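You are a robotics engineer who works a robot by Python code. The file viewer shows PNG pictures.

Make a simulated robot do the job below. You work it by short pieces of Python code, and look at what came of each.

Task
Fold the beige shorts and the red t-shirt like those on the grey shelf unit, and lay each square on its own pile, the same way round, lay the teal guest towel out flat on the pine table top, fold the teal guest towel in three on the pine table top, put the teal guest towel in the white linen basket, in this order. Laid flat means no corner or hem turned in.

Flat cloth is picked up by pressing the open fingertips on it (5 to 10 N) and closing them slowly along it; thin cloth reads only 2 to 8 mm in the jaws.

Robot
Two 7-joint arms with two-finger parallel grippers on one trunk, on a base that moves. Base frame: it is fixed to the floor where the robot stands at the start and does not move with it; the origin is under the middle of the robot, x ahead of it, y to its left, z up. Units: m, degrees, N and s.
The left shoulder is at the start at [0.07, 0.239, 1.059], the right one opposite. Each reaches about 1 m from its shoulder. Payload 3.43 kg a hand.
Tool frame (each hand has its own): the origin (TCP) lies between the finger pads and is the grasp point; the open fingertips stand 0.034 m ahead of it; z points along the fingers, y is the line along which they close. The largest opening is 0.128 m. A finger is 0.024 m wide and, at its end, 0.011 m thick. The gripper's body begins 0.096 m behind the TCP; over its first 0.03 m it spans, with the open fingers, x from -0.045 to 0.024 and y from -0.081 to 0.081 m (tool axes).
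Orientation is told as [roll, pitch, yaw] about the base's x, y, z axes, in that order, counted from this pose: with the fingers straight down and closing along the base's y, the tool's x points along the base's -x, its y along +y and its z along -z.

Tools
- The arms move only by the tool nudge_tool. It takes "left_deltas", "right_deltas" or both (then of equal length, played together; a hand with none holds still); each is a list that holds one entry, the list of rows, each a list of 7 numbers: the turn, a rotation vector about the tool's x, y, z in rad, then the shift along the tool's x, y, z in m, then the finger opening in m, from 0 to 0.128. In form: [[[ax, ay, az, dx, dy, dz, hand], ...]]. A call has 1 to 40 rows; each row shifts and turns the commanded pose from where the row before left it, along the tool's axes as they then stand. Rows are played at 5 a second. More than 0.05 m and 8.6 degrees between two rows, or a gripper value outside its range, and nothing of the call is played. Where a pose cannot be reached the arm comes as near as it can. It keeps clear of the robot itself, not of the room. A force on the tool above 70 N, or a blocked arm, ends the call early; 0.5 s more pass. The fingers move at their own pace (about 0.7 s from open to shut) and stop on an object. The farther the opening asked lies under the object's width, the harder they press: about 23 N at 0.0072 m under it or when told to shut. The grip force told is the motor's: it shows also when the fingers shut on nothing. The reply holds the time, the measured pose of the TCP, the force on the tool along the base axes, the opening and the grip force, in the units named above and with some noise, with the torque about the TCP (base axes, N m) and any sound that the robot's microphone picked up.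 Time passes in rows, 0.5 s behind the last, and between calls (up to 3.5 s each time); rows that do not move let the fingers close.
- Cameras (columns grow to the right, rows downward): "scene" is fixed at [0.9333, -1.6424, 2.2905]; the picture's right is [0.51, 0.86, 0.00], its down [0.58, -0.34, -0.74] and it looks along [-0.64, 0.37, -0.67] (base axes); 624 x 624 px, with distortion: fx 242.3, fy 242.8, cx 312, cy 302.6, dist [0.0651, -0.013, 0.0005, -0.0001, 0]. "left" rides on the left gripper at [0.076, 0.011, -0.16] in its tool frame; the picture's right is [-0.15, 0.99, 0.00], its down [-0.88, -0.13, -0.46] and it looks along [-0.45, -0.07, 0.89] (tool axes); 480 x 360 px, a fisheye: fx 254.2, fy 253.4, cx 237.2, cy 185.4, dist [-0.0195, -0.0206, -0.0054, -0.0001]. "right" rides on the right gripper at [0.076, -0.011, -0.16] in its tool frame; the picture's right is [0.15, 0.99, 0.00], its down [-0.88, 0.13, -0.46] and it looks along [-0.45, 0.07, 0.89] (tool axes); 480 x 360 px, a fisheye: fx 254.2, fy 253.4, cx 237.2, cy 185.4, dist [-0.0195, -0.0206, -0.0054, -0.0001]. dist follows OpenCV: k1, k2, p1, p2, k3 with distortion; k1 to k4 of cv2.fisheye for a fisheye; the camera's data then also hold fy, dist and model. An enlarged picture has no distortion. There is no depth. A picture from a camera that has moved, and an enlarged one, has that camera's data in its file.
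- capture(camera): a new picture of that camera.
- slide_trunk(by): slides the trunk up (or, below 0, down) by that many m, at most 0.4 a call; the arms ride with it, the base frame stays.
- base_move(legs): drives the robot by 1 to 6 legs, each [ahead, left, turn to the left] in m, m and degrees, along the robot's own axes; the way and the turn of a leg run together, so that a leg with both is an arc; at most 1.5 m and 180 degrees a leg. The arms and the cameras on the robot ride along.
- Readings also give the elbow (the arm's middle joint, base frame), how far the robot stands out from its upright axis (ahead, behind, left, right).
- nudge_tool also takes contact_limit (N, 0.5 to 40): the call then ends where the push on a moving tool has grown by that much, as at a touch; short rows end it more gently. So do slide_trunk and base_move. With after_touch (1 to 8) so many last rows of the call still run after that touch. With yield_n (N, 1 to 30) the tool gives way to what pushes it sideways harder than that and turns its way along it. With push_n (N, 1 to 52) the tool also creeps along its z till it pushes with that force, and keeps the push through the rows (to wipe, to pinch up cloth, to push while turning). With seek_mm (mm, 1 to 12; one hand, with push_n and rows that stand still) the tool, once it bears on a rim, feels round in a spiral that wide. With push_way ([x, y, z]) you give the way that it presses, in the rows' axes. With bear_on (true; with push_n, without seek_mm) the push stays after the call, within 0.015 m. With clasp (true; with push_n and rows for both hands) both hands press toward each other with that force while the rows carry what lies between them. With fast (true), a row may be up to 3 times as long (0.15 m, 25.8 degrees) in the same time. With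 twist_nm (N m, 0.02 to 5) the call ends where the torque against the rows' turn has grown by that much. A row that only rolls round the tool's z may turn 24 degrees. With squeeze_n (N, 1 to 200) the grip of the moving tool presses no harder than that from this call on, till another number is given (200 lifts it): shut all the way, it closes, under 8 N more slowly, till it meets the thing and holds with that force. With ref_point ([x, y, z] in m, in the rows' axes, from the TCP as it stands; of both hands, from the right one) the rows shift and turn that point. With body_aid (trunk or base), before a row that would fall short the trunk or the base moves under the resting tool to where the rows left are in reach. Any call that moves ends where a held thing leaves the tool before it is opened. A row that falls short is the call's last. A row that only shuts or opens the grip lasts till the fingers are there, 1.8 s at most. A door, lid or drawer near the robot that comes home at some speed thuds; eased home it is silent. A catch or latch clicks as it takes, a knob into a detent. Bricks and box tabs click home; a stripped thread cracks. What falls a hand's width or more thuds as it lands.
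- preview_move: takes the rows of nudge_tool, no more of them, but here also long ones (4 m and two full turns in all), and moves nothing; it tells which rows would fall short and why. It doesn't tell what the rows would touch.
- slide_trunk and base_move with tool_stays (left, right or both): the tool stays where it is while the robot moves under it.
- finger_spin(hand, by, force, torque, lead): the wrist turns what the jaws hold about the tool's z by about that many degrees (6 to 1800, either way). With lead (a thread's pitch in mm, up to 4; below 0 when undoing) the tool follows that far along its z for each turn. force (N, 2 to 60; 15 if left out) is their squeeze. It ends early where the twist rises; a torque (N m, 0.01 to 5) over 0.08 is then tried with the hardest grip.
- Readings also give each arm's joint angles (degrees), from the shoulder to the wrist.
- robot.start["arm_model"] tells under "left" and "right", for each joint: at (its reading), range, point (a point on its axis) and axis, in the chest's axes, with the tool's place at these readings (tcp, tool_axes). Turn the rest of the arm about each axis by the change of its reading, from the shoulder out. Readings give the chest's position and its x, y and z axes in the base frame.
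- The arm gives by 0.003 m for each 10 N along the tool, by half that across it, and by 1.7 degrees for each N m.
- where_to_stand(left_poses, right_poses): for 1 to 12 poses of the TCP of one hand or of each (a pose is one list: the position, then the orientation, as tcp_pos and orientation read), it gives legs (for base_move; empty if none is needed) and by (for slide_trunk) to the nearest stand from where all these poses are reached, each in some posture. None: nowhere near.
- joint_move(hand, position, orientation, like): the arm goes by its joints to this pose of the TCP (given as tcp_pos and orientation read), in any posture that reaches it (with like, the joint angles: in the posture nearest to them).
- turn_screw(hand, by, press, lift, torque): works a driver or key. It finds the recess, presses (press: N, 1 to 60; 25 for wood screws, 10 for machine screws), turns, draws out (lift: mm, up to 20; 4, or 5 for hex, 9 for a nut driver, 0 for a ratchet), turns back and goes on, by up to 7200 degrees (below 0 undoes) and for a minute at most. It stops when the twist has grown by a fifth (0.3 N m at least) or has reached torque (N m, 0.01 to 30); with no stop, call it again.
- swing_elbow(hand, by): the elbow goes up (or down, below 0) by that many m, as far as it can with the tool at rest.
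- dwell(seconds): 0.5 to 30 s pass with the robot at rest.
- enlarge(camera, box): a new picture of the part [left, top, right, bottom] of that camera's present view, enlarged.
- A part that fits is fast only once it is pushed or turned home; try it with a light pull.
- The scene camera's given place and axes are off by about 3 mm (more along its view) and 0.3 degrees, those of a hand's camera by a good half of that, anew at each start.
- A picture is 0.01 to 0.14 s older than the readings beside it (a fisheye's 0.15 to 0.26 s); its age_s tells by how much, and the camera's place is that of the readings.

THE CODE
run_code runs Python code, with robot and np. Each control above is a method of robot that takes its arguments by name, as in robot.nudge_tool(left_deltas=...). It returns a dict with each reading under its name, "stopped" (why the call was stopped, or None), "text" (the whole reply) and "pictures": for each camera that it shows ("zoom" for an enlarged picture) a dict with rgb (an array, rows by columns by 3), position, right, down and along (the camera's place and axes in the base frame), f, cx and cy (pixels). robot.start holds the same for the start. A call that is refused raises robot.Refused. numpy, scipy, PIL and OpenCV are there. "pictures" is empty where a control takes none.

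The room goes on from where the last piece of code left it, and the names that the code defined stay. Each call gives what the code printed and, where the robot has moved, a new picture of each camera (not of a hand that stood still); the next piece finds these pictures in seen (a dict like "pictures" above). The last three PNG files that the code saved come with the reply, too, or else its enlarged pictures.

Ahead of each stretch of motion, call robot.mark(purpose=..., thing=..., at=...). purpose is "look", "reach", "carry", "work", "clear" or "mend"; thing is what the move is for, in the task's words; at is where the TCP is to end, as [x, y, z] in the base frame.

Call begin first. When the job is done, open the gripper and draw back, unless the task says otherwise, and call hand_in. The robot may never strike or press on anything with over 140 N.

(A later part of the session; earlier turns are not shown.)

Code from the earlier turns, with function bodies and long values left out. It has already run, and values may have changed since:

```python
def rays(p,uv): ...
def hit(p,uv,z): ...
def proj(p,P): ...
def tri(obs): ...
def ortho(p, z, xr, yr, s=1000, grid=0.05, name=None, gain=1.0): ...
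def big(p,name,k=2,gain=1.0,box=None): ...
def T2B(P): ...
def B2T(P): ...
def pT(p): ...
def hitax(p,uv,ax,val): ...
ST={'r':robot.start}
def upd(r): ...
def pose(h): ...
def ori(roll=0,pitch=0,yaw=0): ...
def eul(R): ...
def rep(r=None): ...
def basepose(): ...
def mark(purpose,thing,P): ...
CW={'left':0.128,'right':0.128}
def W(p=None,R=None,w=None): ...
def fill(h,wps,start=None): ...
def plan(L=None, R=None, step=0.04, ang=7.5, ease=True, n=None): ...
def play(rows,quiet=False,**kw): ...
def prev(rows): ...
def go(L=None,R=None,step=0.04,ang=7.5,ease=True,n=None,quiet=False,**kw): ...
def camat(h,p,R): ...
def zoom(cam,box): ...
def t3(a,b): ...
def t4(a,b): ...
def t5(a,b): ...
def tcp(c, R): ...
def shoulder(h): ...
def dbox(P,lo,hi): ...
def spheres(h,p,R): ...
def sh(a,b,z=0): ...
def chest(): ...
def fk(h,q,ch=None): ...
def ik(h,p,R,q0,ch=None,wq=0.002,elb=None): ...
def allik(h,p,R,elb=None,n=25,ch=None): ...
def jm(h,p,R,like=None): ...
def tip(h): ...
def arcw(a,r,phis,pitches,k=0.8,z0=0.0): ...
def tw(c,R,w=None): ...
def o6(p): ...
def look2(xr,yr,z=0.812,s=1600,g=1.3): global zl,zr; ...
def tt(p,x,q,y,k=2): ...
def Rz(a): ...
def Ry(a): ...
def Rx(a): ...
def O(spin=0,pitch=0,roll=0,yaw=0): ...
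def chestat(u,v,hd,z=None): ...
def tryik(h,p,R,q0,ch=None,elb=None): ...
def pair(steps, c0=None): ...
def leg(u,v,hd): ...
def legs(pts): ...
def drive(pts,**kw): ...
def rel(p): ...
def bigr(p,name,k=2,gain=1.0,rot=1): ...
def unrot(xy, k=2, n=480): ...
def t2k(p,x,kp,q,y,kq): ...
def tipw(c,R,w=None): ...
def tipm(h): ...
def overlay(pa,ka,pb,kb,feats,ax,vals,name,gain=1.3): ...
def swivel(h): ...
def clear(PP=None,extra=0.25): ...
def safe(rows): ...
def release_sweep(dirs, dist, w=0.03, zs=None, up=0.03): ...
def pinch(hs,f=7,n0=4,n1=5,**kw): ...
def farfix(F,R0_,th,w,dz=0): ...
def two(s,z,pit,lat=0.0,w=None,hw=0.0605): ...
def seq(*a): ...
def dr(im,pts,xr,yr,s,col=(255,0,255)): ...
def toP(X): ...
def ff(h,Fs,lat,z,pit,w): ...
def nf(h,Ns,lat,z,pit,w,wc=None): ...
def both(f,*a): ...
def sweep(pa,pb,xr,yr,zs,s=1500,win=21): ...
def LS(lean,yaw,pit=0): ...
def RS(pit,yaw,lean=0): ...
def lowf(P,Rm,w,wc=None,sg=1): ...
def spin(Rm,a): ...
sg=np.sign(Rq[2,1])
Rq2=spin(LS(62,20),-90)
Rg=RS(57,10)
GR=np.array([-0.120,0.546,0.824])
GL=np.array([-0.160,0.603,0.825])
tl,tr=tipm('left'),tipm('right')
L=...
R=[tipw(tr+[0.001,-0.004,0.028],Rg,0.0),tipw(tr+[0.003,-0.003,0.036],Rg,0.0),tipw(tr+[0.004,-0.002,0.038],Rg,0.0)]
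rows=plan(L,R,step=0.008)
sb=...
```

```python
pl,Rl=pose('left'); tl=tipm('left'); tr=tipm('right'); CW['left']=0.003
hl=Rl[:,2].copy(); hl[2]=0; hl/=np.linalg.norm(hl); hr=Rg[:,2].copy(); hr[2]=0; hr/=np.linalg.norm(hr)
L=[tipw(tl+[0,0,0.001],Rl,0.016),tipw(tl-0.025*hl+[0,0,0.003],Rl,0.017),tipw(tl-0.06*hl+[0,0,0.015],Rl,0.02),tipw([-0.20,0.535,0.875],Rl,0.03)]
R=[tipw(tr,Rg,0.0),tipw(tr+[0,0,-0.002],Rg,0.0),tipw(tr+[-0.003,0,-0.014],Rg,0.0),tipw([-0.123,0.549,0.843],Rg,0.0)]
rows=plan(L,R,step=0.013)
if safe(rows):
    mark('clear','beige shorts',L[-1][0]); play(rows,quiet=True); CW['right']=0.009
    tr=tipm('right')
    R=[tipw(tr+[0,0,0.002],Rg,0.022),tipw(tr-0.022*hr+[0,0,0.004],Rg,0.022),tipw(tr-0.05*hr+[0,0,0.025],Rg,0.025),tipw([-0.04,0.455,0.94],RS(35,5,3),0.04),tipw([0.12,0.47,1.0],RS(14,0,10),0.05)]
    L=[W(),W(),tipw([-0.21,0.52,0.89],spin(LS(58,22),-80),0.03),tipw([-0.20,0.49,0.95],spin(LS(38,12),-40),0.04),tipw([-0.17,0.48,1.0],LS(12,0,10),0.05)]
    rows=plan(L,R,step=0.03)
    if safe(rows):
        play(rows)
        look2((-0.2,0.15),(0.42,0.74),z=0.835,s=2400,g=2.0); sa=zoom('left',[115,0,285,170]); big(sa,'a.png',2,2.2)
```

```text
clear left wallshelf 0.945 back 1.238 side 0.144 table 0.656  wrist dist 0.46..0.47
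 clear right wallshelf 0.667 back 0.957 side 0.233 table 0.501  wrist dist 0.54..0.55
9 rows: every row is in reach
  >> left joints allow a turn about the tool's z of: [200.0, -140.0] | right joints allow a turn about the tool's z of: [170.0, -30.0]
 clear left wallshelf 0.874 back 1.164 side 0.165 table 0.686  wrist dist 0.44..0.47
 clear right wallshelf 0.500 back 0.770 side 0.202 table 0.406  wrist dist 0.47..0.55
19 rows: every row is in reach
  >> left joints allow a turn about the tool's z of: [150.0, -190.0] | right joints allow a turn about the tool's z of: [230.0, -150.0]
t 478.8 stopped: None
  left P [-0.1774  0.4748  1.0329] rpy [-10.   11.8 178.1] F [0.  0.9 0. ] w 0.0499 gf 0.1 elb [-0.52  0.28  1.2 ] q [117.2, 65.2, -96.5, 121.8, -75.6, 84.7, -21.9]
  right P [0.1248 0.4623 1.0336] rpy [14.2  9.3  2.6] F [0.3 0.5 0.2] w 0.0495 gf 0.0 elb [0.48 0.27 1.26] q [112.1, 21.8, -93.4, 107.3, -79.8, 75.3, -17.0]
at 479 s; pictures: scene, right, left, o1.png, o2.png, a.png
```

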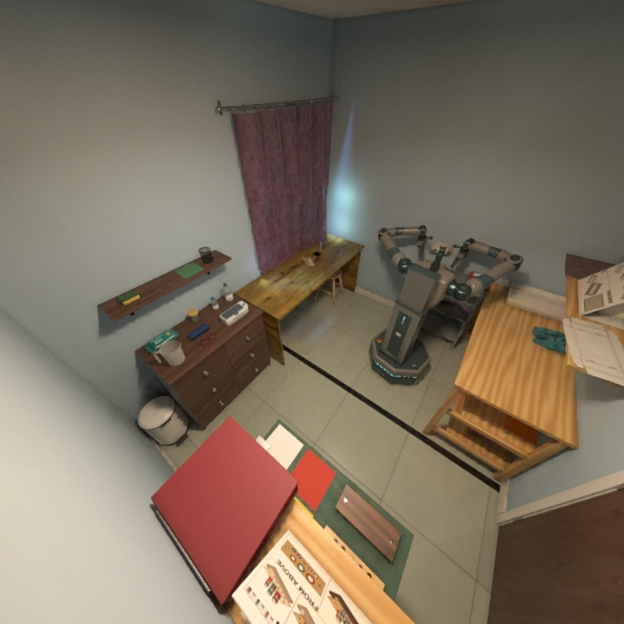

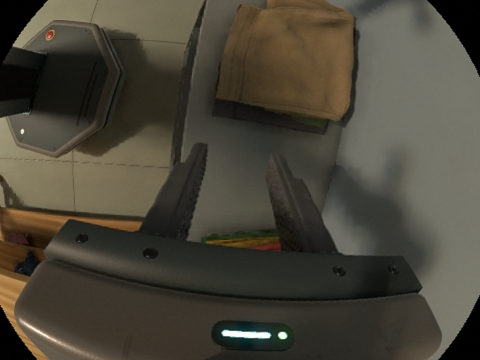

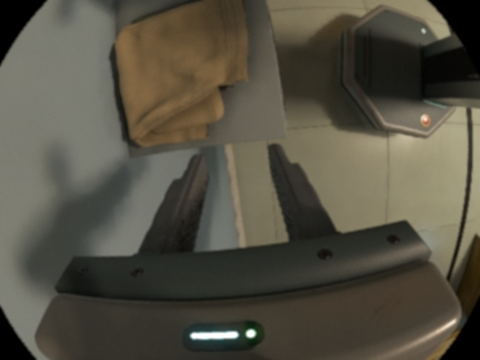

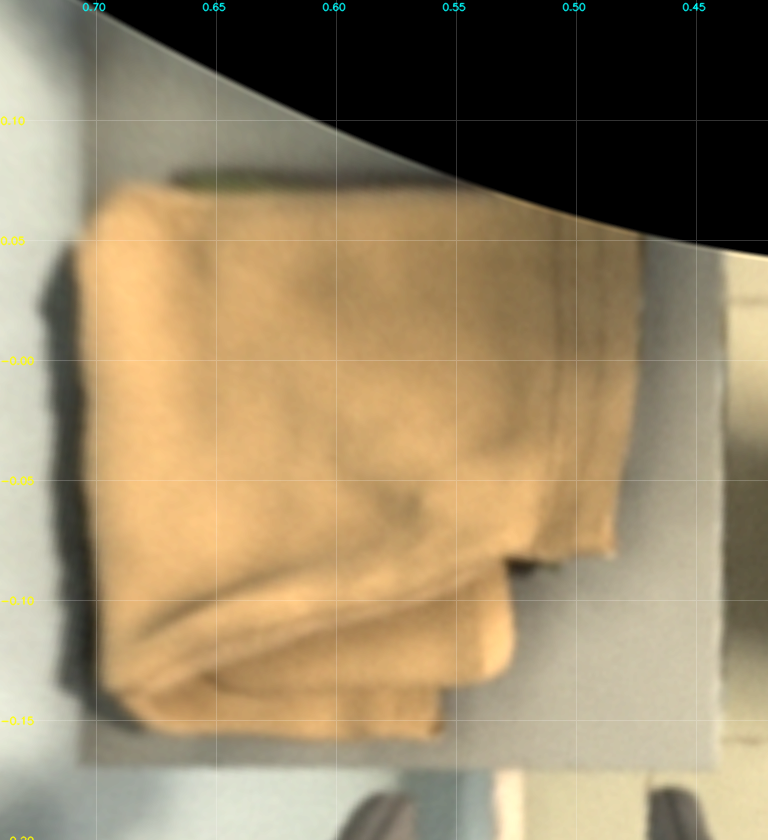

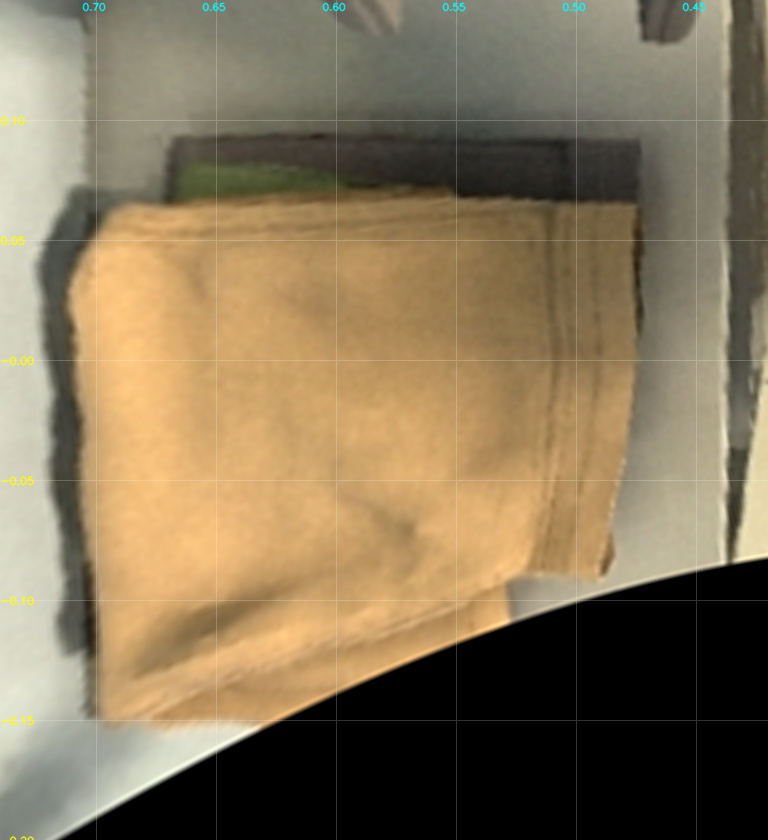

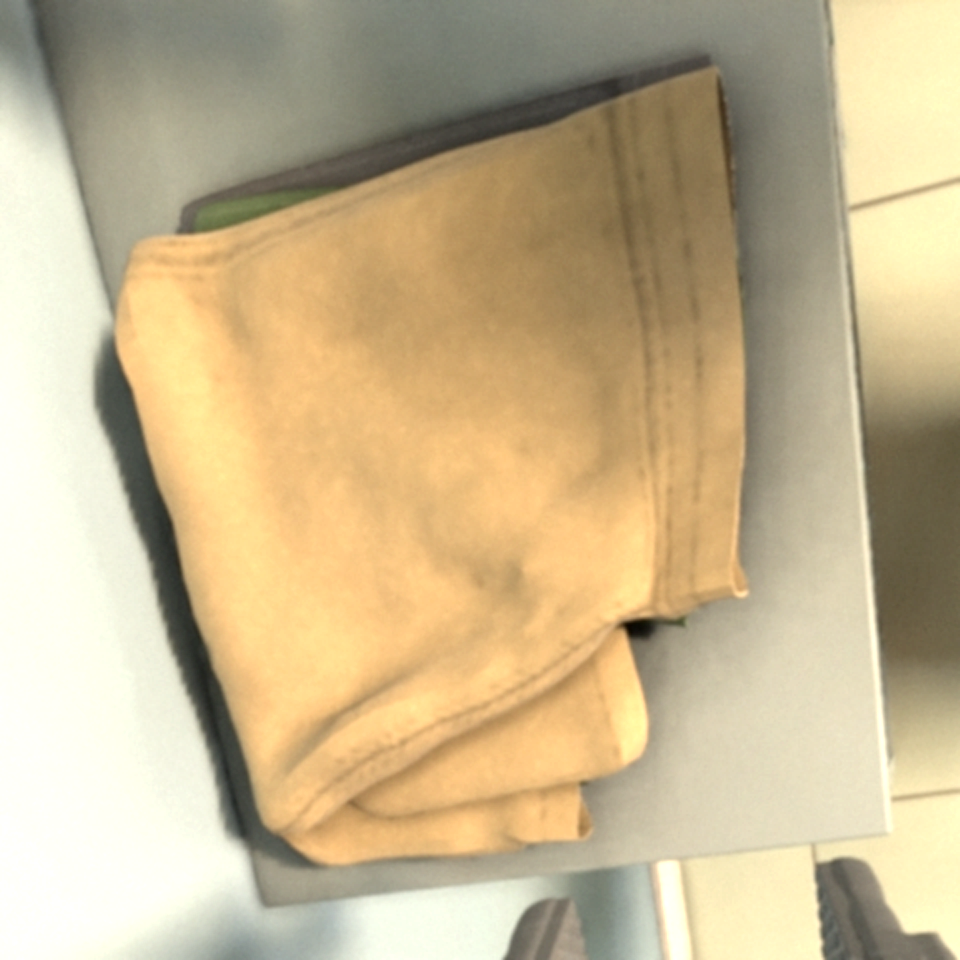

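```python
RLs=LS(22,0); RRs=RS(0,0,22)
L=[tw([-0.11,0.57,0.92],LS(18,0,4),0.07),tw([-0.070,0.605,0.875],RLs,0.07),tw([-0.070,0.605,0.842],RLs,0.07)]
R=[tw([0.07,0.57,0.92],RS(5,0,17),0.07),tw([0.042,0.605,0.875],RRs,0.07),tw([0.042,0.605,0.842],RRs,0.07)]
rows=plan(L,R,step=0.028)
if safe(rows):
    mark('mend','beige shorts',[0.006,0.60,0.865]); play(rows)
    rr={}
    for h in ('left','right'):
        Rm=pose(h)[1]; dd=Rm.T@np.array([0.022,-0.005,0])/6
        rr[h]=[[0,0,0,0,0,0,0.07]]*6+[[0,0,0,*[float(x) for x in dd],0.07]]*6+[[0,0,0,0,0,0,0.07]]
    way=np.mean([pose(h)[1].T@np.array([0,0,-1.]) for h in rr],0); way/=np.linalg.norm(way); print(way,[pose(h)[1].T@np.array([0,0,-1.]) for h in rr])
    zl=pT(robot.capture(camera='left')['pictures']['left']); zr=pT(robot.capture(camera='right')['pictures']['right'])
    big(zl,'a.png',2,1.8); big(zr,'b.png',2,1.8)
```

```text
clear left wallshelf 0.804 back 1.089 side 0.030 table 0.548  wrist dist 0.44..0.58
 clear right wallshelf 0.490 back 0.776 side 0.030 table 0.344  wrist dist 0.51..0.69
10 rows: every row is in reach
  >> left joints allow a turn about the tool's z of: [130.0, -230.0] | right joints allow a turn about the tool's z of: [240.0, -120.0]
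t 481.5 stopped: None
  left P [-0.0708  0.6052  0.8786] rpy [ -0.1  22.1 179.8] F [-0.1  1.6  0.9] w 0.0698 gf 0.0 elb [-0.42  0.39  1.13] q [95.0, 48.0, -98.3, 93.4, -74.2, 66.9, -36.6]
  right P [0.0438 0.6052 0.8784] rpy [-0.1 22.1 -0. ] F [ 0.7 -1.1  2.9] w 0.0705 gf 0.1 elb [0.36 0.35 1.11] q [91.1, 3.9, -92.8, 63.1, -72.4, 71.9, -45.3]
[-0.3762  0.0016  0.9265] [array([-0.3762,  0.0016,  0.9265]), array([-0.3762,  0.0016,  0.9265])]
at 482 s; pictures: scene, right, left, a.png, b.png
```

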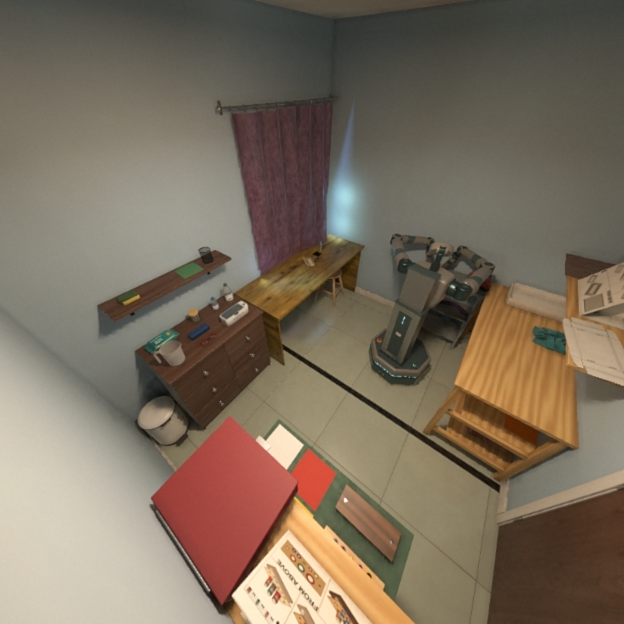

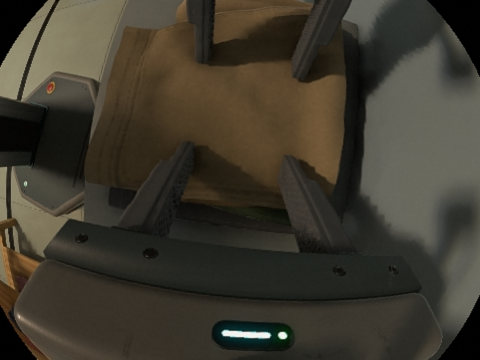

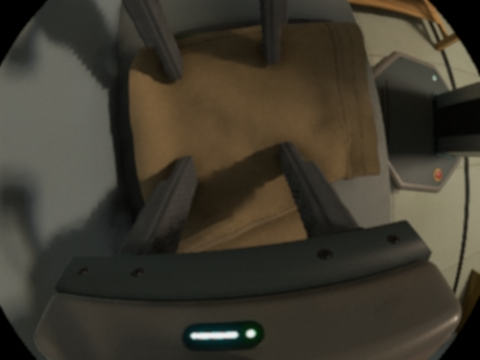

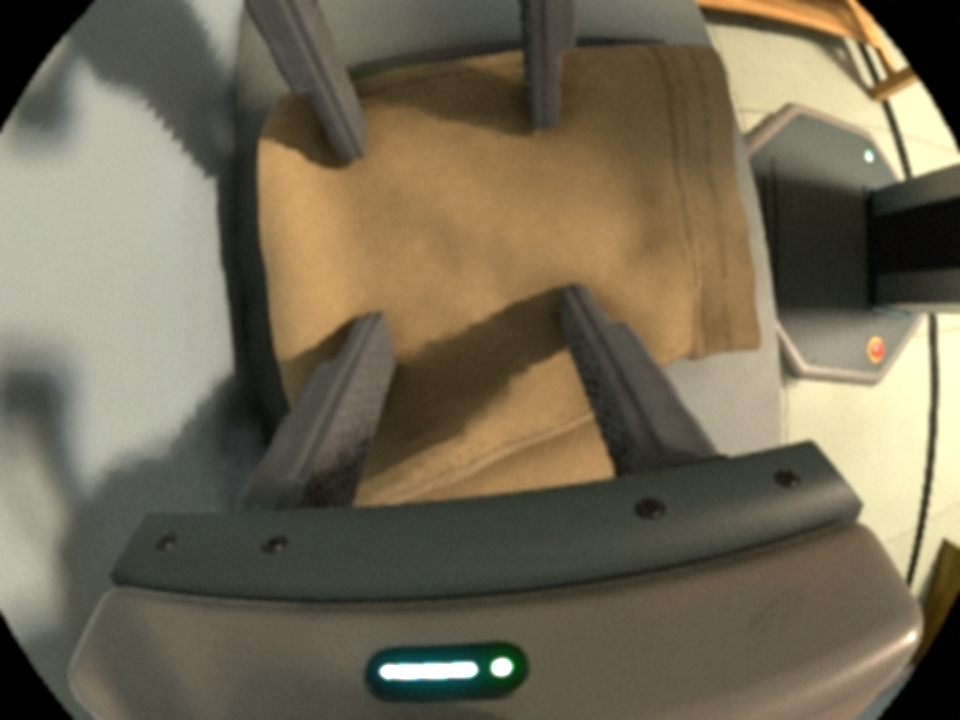

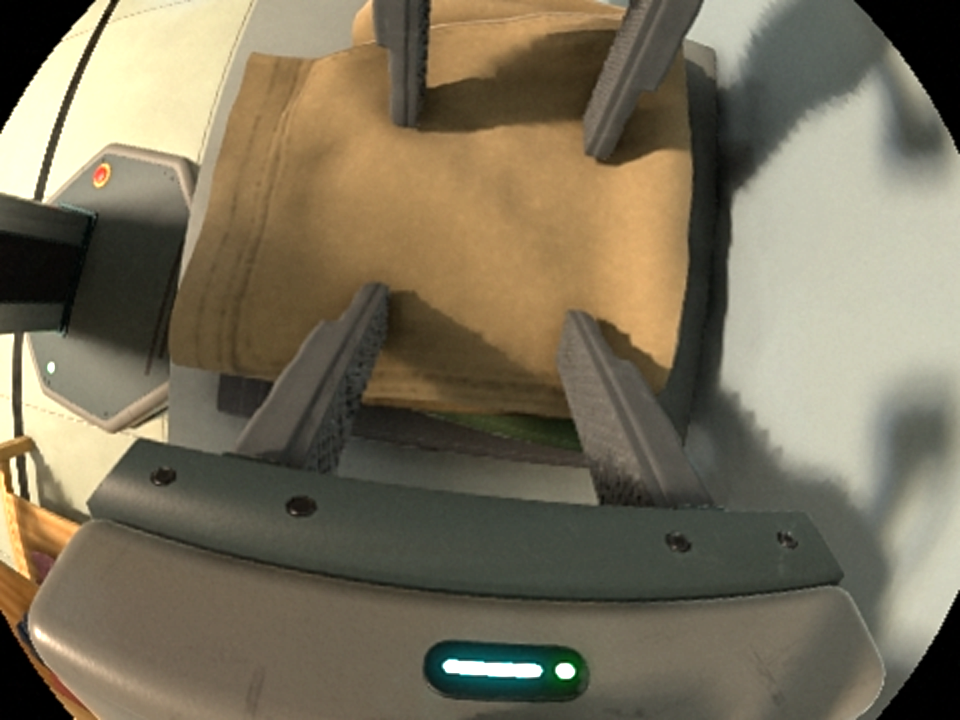

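```python
r=play(rr,push_n=4,push_way=[float(x) for x in way]); print(tip('left'),tip('right'))
tl,tr=tip('left'),tip('right')
L=[tw(tl+[0,0,0.03],RLs,0.07),tw([-0.09,0.55,0.93],LS(18,0,4),0.07),tw([-0.15,0.48,1.0],LS(12,0,10),0.06)]
R=[tw(tr+[0,0,0.03],RRs,0.07),tw([0.09,0.55,0.93],RS(5,0,17),0.07),tw([0.12,0.47,1.0],RS(14,0,10),0.06)]
rows=plan(L,R,step=0.03)
if safe(rows):
    mark('clear','beige shorts',[0.12,0.46,1.03]); play(rows)
    look2((-0.2,0.15),(0.42,0.74),z=0.835,s=2400,g=2.0); sa=zoom('left',[115,0,285,170]); big(sa,'a.png',2,2.2)
```

```text
>> left joints allow a turn about the tool's z of: [140.0, -230.0] | right joints allow a turn about the tool's z of: [250.0, -120.0]
t 484.4 stopped: None
  left P [-0.049   0.6005  0.8719] rpy [ -0.1  21.9 179.8] F [-2.3  1.6  2. ] w 0.0698 gf 0.1 elb [-0.41  0.4   1.12] q [94.4, 46.0, -98.4, 94.1, -75.6, 65.8, -33.8]
  right P [0.0657 0.6007 0.875 ] rpy [-0.  22.1 -0. ] F [ 0.2 -0.6  2.2] w 0.0705 gf 0.0 elb [0.38 0.34 1.11] q [90.8, 6.8, -92.8, 66.1, -72.8, 71.6, -45.4]
[-0.0474  0.6005  0.8359] [0.0641 0.6007 0.839 ]
 clear left wallshelf 0.782 back 1.066 side 0.034 table 0.524  wrist dist 0.44..0.58
 clear right wallshelf 0.493 back 0.783 side 0.034 table 0.323  wrist dist 0.51..0.68
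9 rows: every row is in reach
  >> left joints allow a turn about the tool's z of: [150.0, -190.0] | right joints allow a turn about the tool's z of: [230.0, -150.0]
t 486.9 stopped: None
  left P [-0.1458  0.4735  1.0349] rpy [-10.   12.2 178. ] F [ 0.2  1.1 -0.7] w 0.0597 gf 0.1 elb [-0.5   0.31  1.2 ] q [115.8, 61.5, -94.7, 122.1, -75.9, 83.9, -17.7]
  right P [0.1148 0.4613 1.0352] rpy [14.1  9.6  2.4] F [0.7 0.8 0.3] w 0.0615 gf 0.1 elb [0.47 0.28 1.26] q [111.7, 20.7, -92.3, 106.9, -79.9, 75.9, -15.8]
at 487 s; pictures: scene, right, left, o1.png, o2.png, a.png
```

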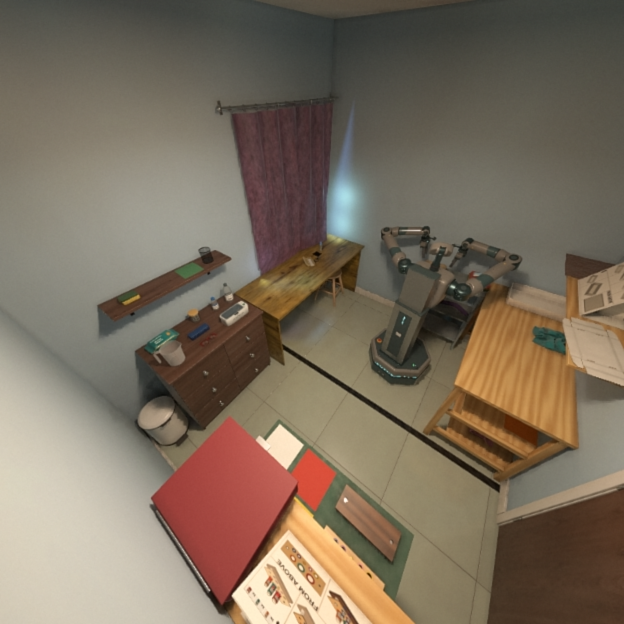

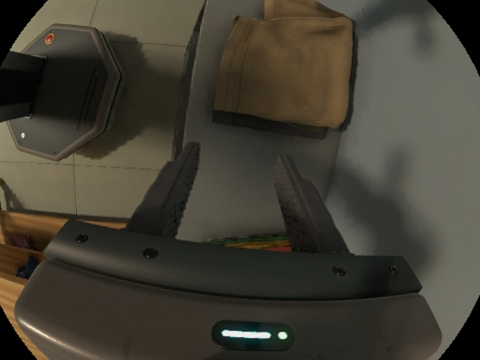

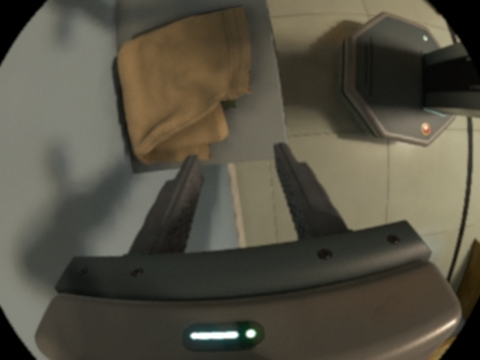

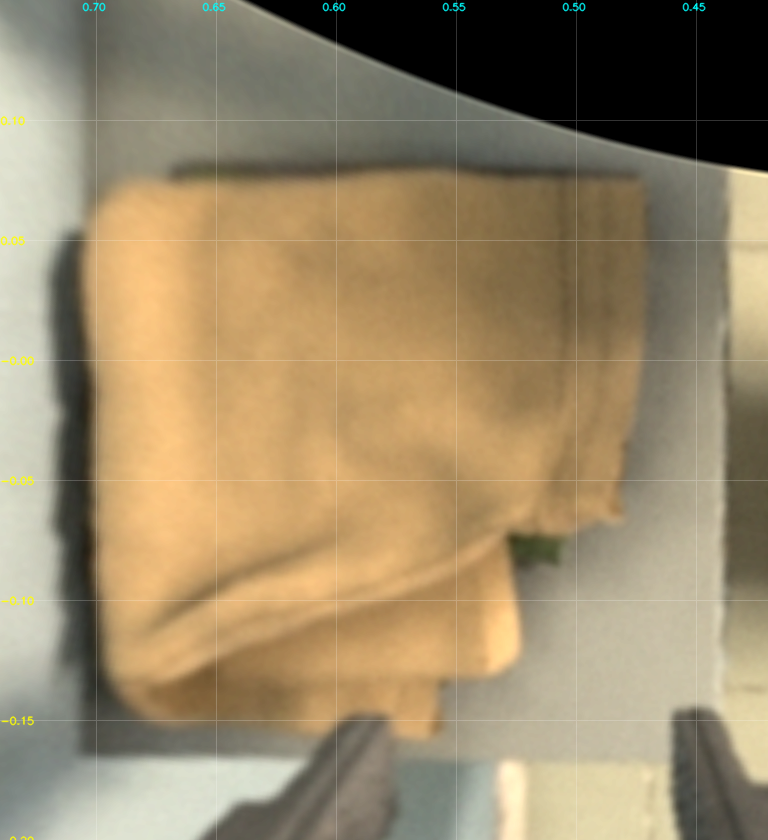

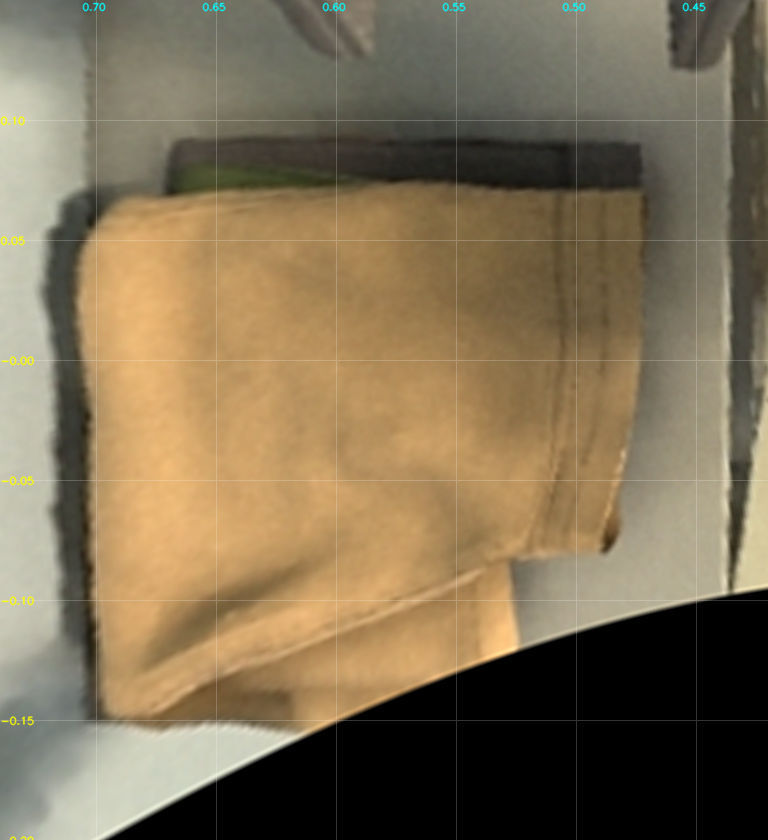

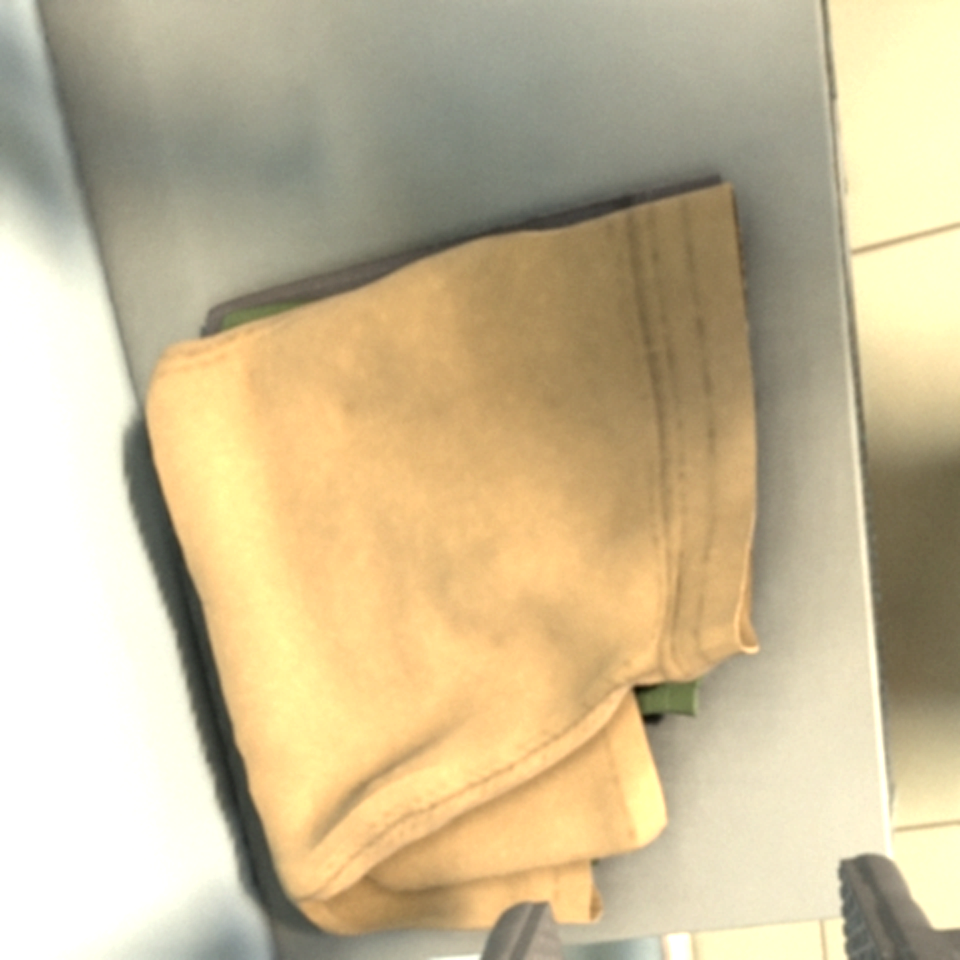

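```python
zt=zoom('scene',[526,318,572,364]); big(zt,'a.png',1.6,1.6)
zt2=zoom('scene',[495,275,600,375]); big(zt2,'b.png',1.5,1.3)
ortho(zt,0.815,(0.72,1.08),(-0.02,0.36),s=2400,gain=1.6,name='o1.png');
```

```text
at 487 s; pictures: a.png, b.png, o1.png
```

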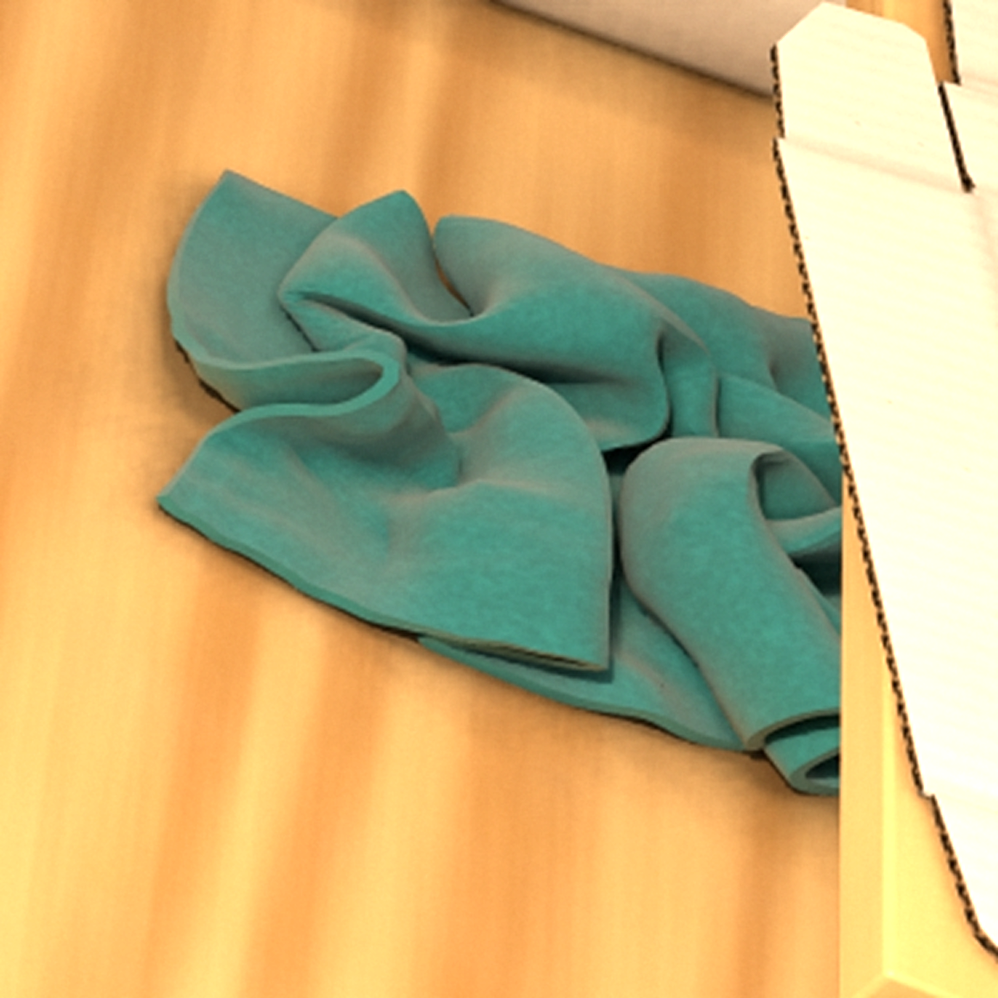

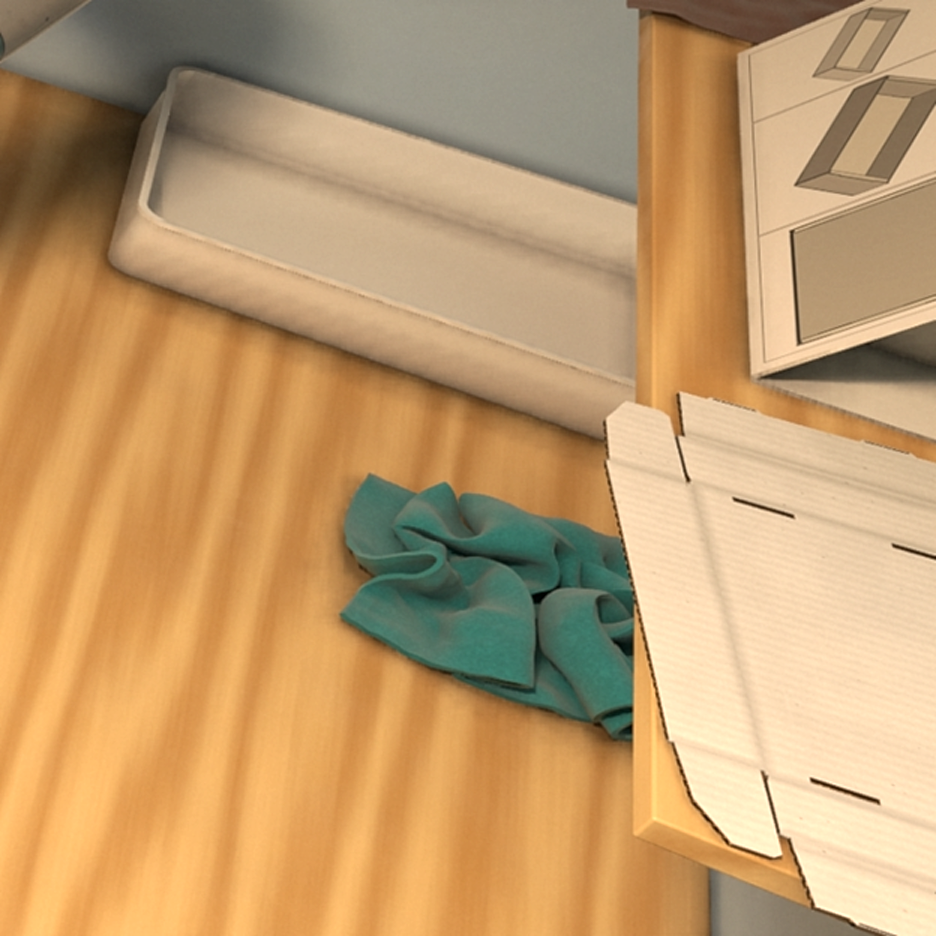

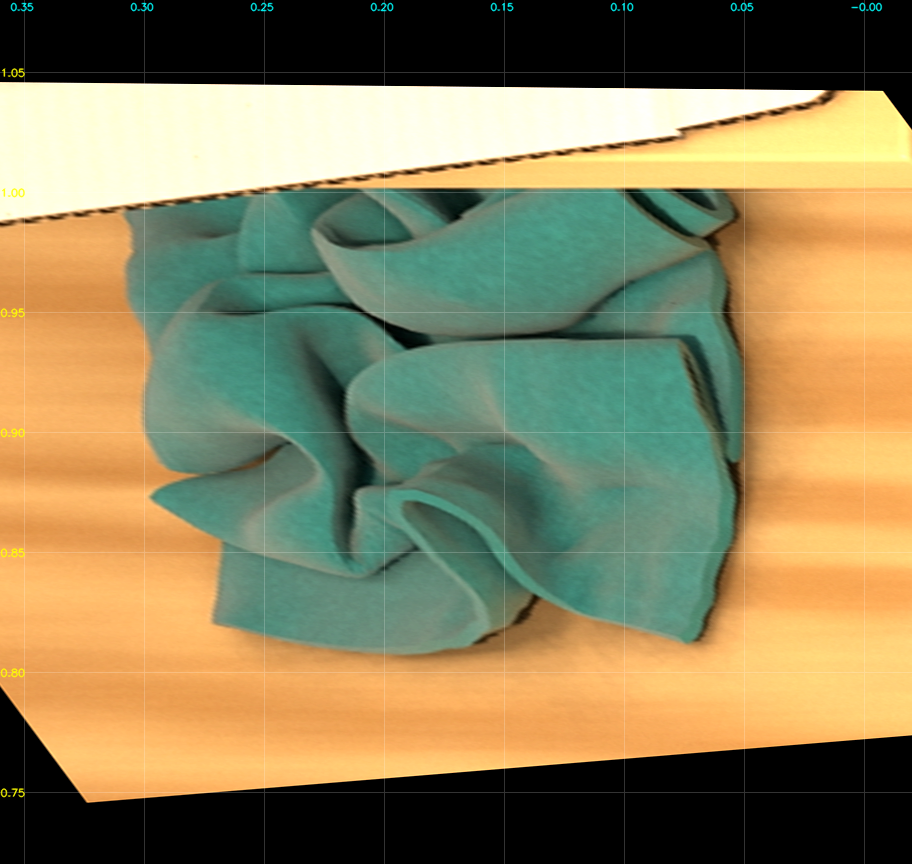

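```python
print(ST['r']['stands out'], rel(pose('left')[0]),rel(pose('right')[0]))
mark('reach','teal guest towel',[0.64,0.16,1.035])
r=drive([(0.05,-0.03,40),(0.11,0.04,0)])
look2((0.55,1.08),(-0.05,0.75),z=0.81,s=1200,g=1.4); big(zl,'a.png',2,1.3)
```

```text
[0.61, 0.3, 0.68, 0.42] [-0.4711 -0.1383  1.0349] [-0.4054  0.1141  1.0352]
t 491.0 stopped: None
  left P [0.6283 0.3274 1.0352] rpy [-10.   12.2 100.1] F [ 1.4  0.  -0.4] w 0.0597 gf 0.1 elb [0.39 0.64 1.2 ] q [115.8, 61.5, -94.7, 122.1, -75.8, 83.9, -17.7]
  right P [0.6701 0.0708 1.0355] rpy [ 14.1   9.6 -75.5] F [ 0.8 -0.4  0.6] w 0.0615 gf 0.1 elb [ 0.57 -0.32  1.26] q [111.7, 20.6, -92.3, 107.1, -79.9, 75.9, -15.6]
base [0.112 0.041 0.2  ]
at 491 s; pictures: scene, right, left, o1.png, o2.png, a.png
```

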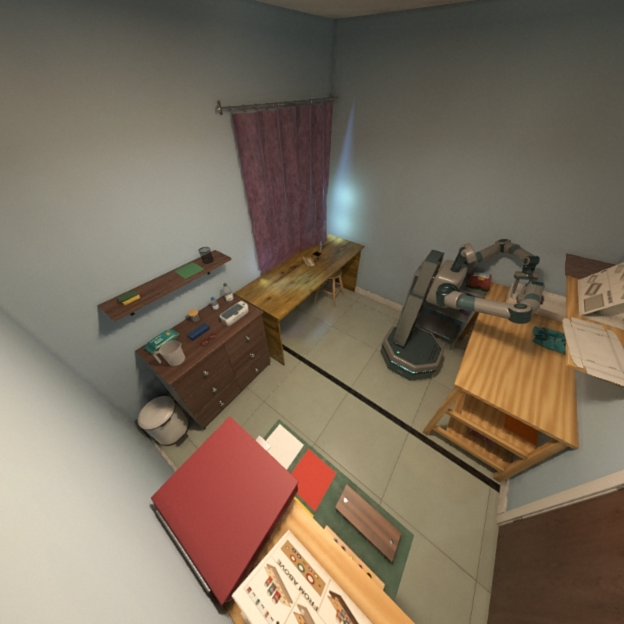

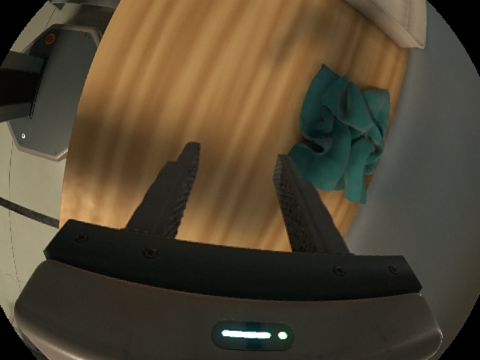

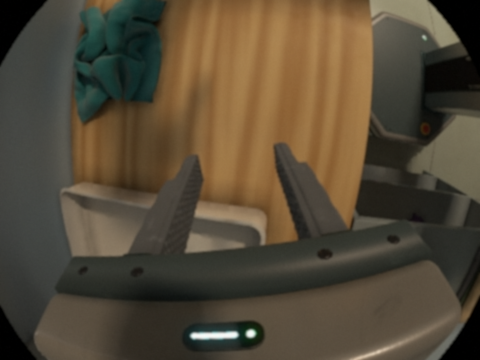

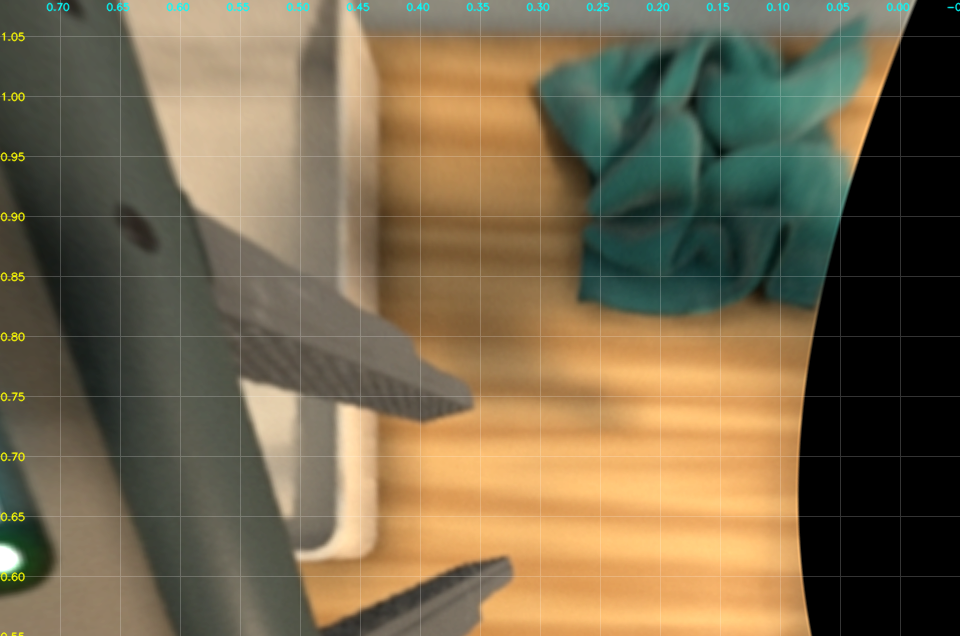

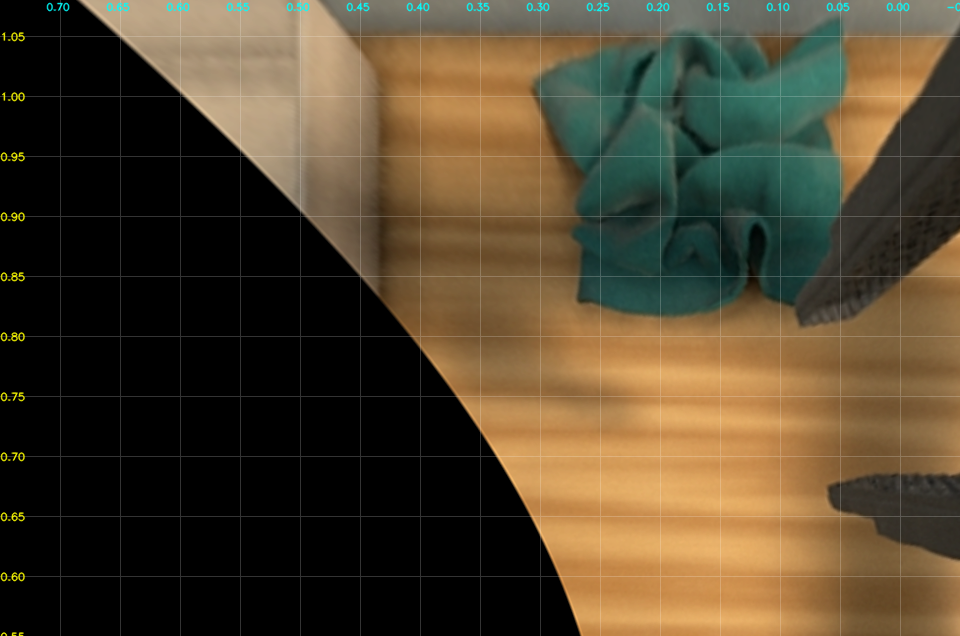

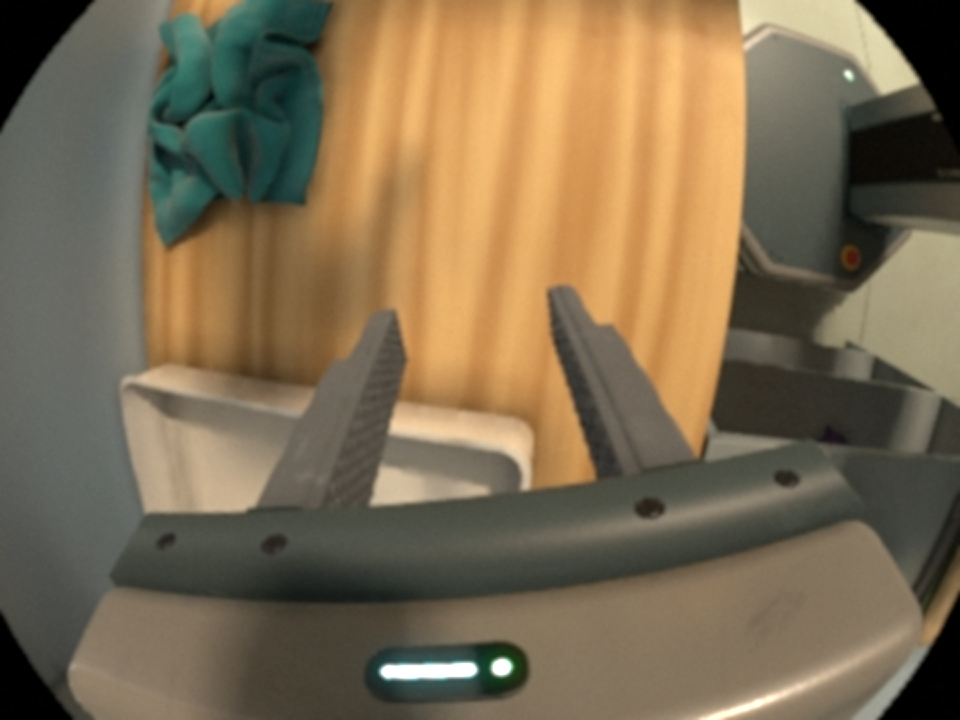

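```python
za=zoom('left',[65,0,180,125]); zb=zoom('right',[280,55,400,210])
big(za,'a.png',2,1.6); big(zb,'b.png',2,1.6)
ortho(zb,0.806,(0.78,1.08),(0.0,0.34),s=2800,gain=1.7,name='o2.png')
print('front edge',hit(zl,np.array([(741,60),(742,180),(728,320)])/2,0.801), hit(zr,np.array([(100,45),(70,150),(62,210)]),0.801))
print('basket floor line',hit(zl,np.array([(165,366),(300,385),(480,410),(525,425)])/2,0.801))
zbk=zoom('scene',[500,278,580,328]); big(zbk,'c.png',1.5,1.3)
```

```text
front edge [[0.4683 0.1128 0.801 ]
 [0.4669 0.22   0.801 ]
 [0.466  0.335  0.801 ]] [[ 0.4691  0.1654  0.801 ]
 [ 0.4705 -0.0088  0.801 ]
 [ 0.4698 -0.1189  0.801 ]]
basket floor line [[1.0299 0.4429 0.801 ]
 [0.8392 0.4391 0.801 ]
 [0.6635 0.4382 0.801 ]
 [0.6236 0.4465 0.801 ]]
at 491 s; pictures: b.png, o2.png, c.png
```

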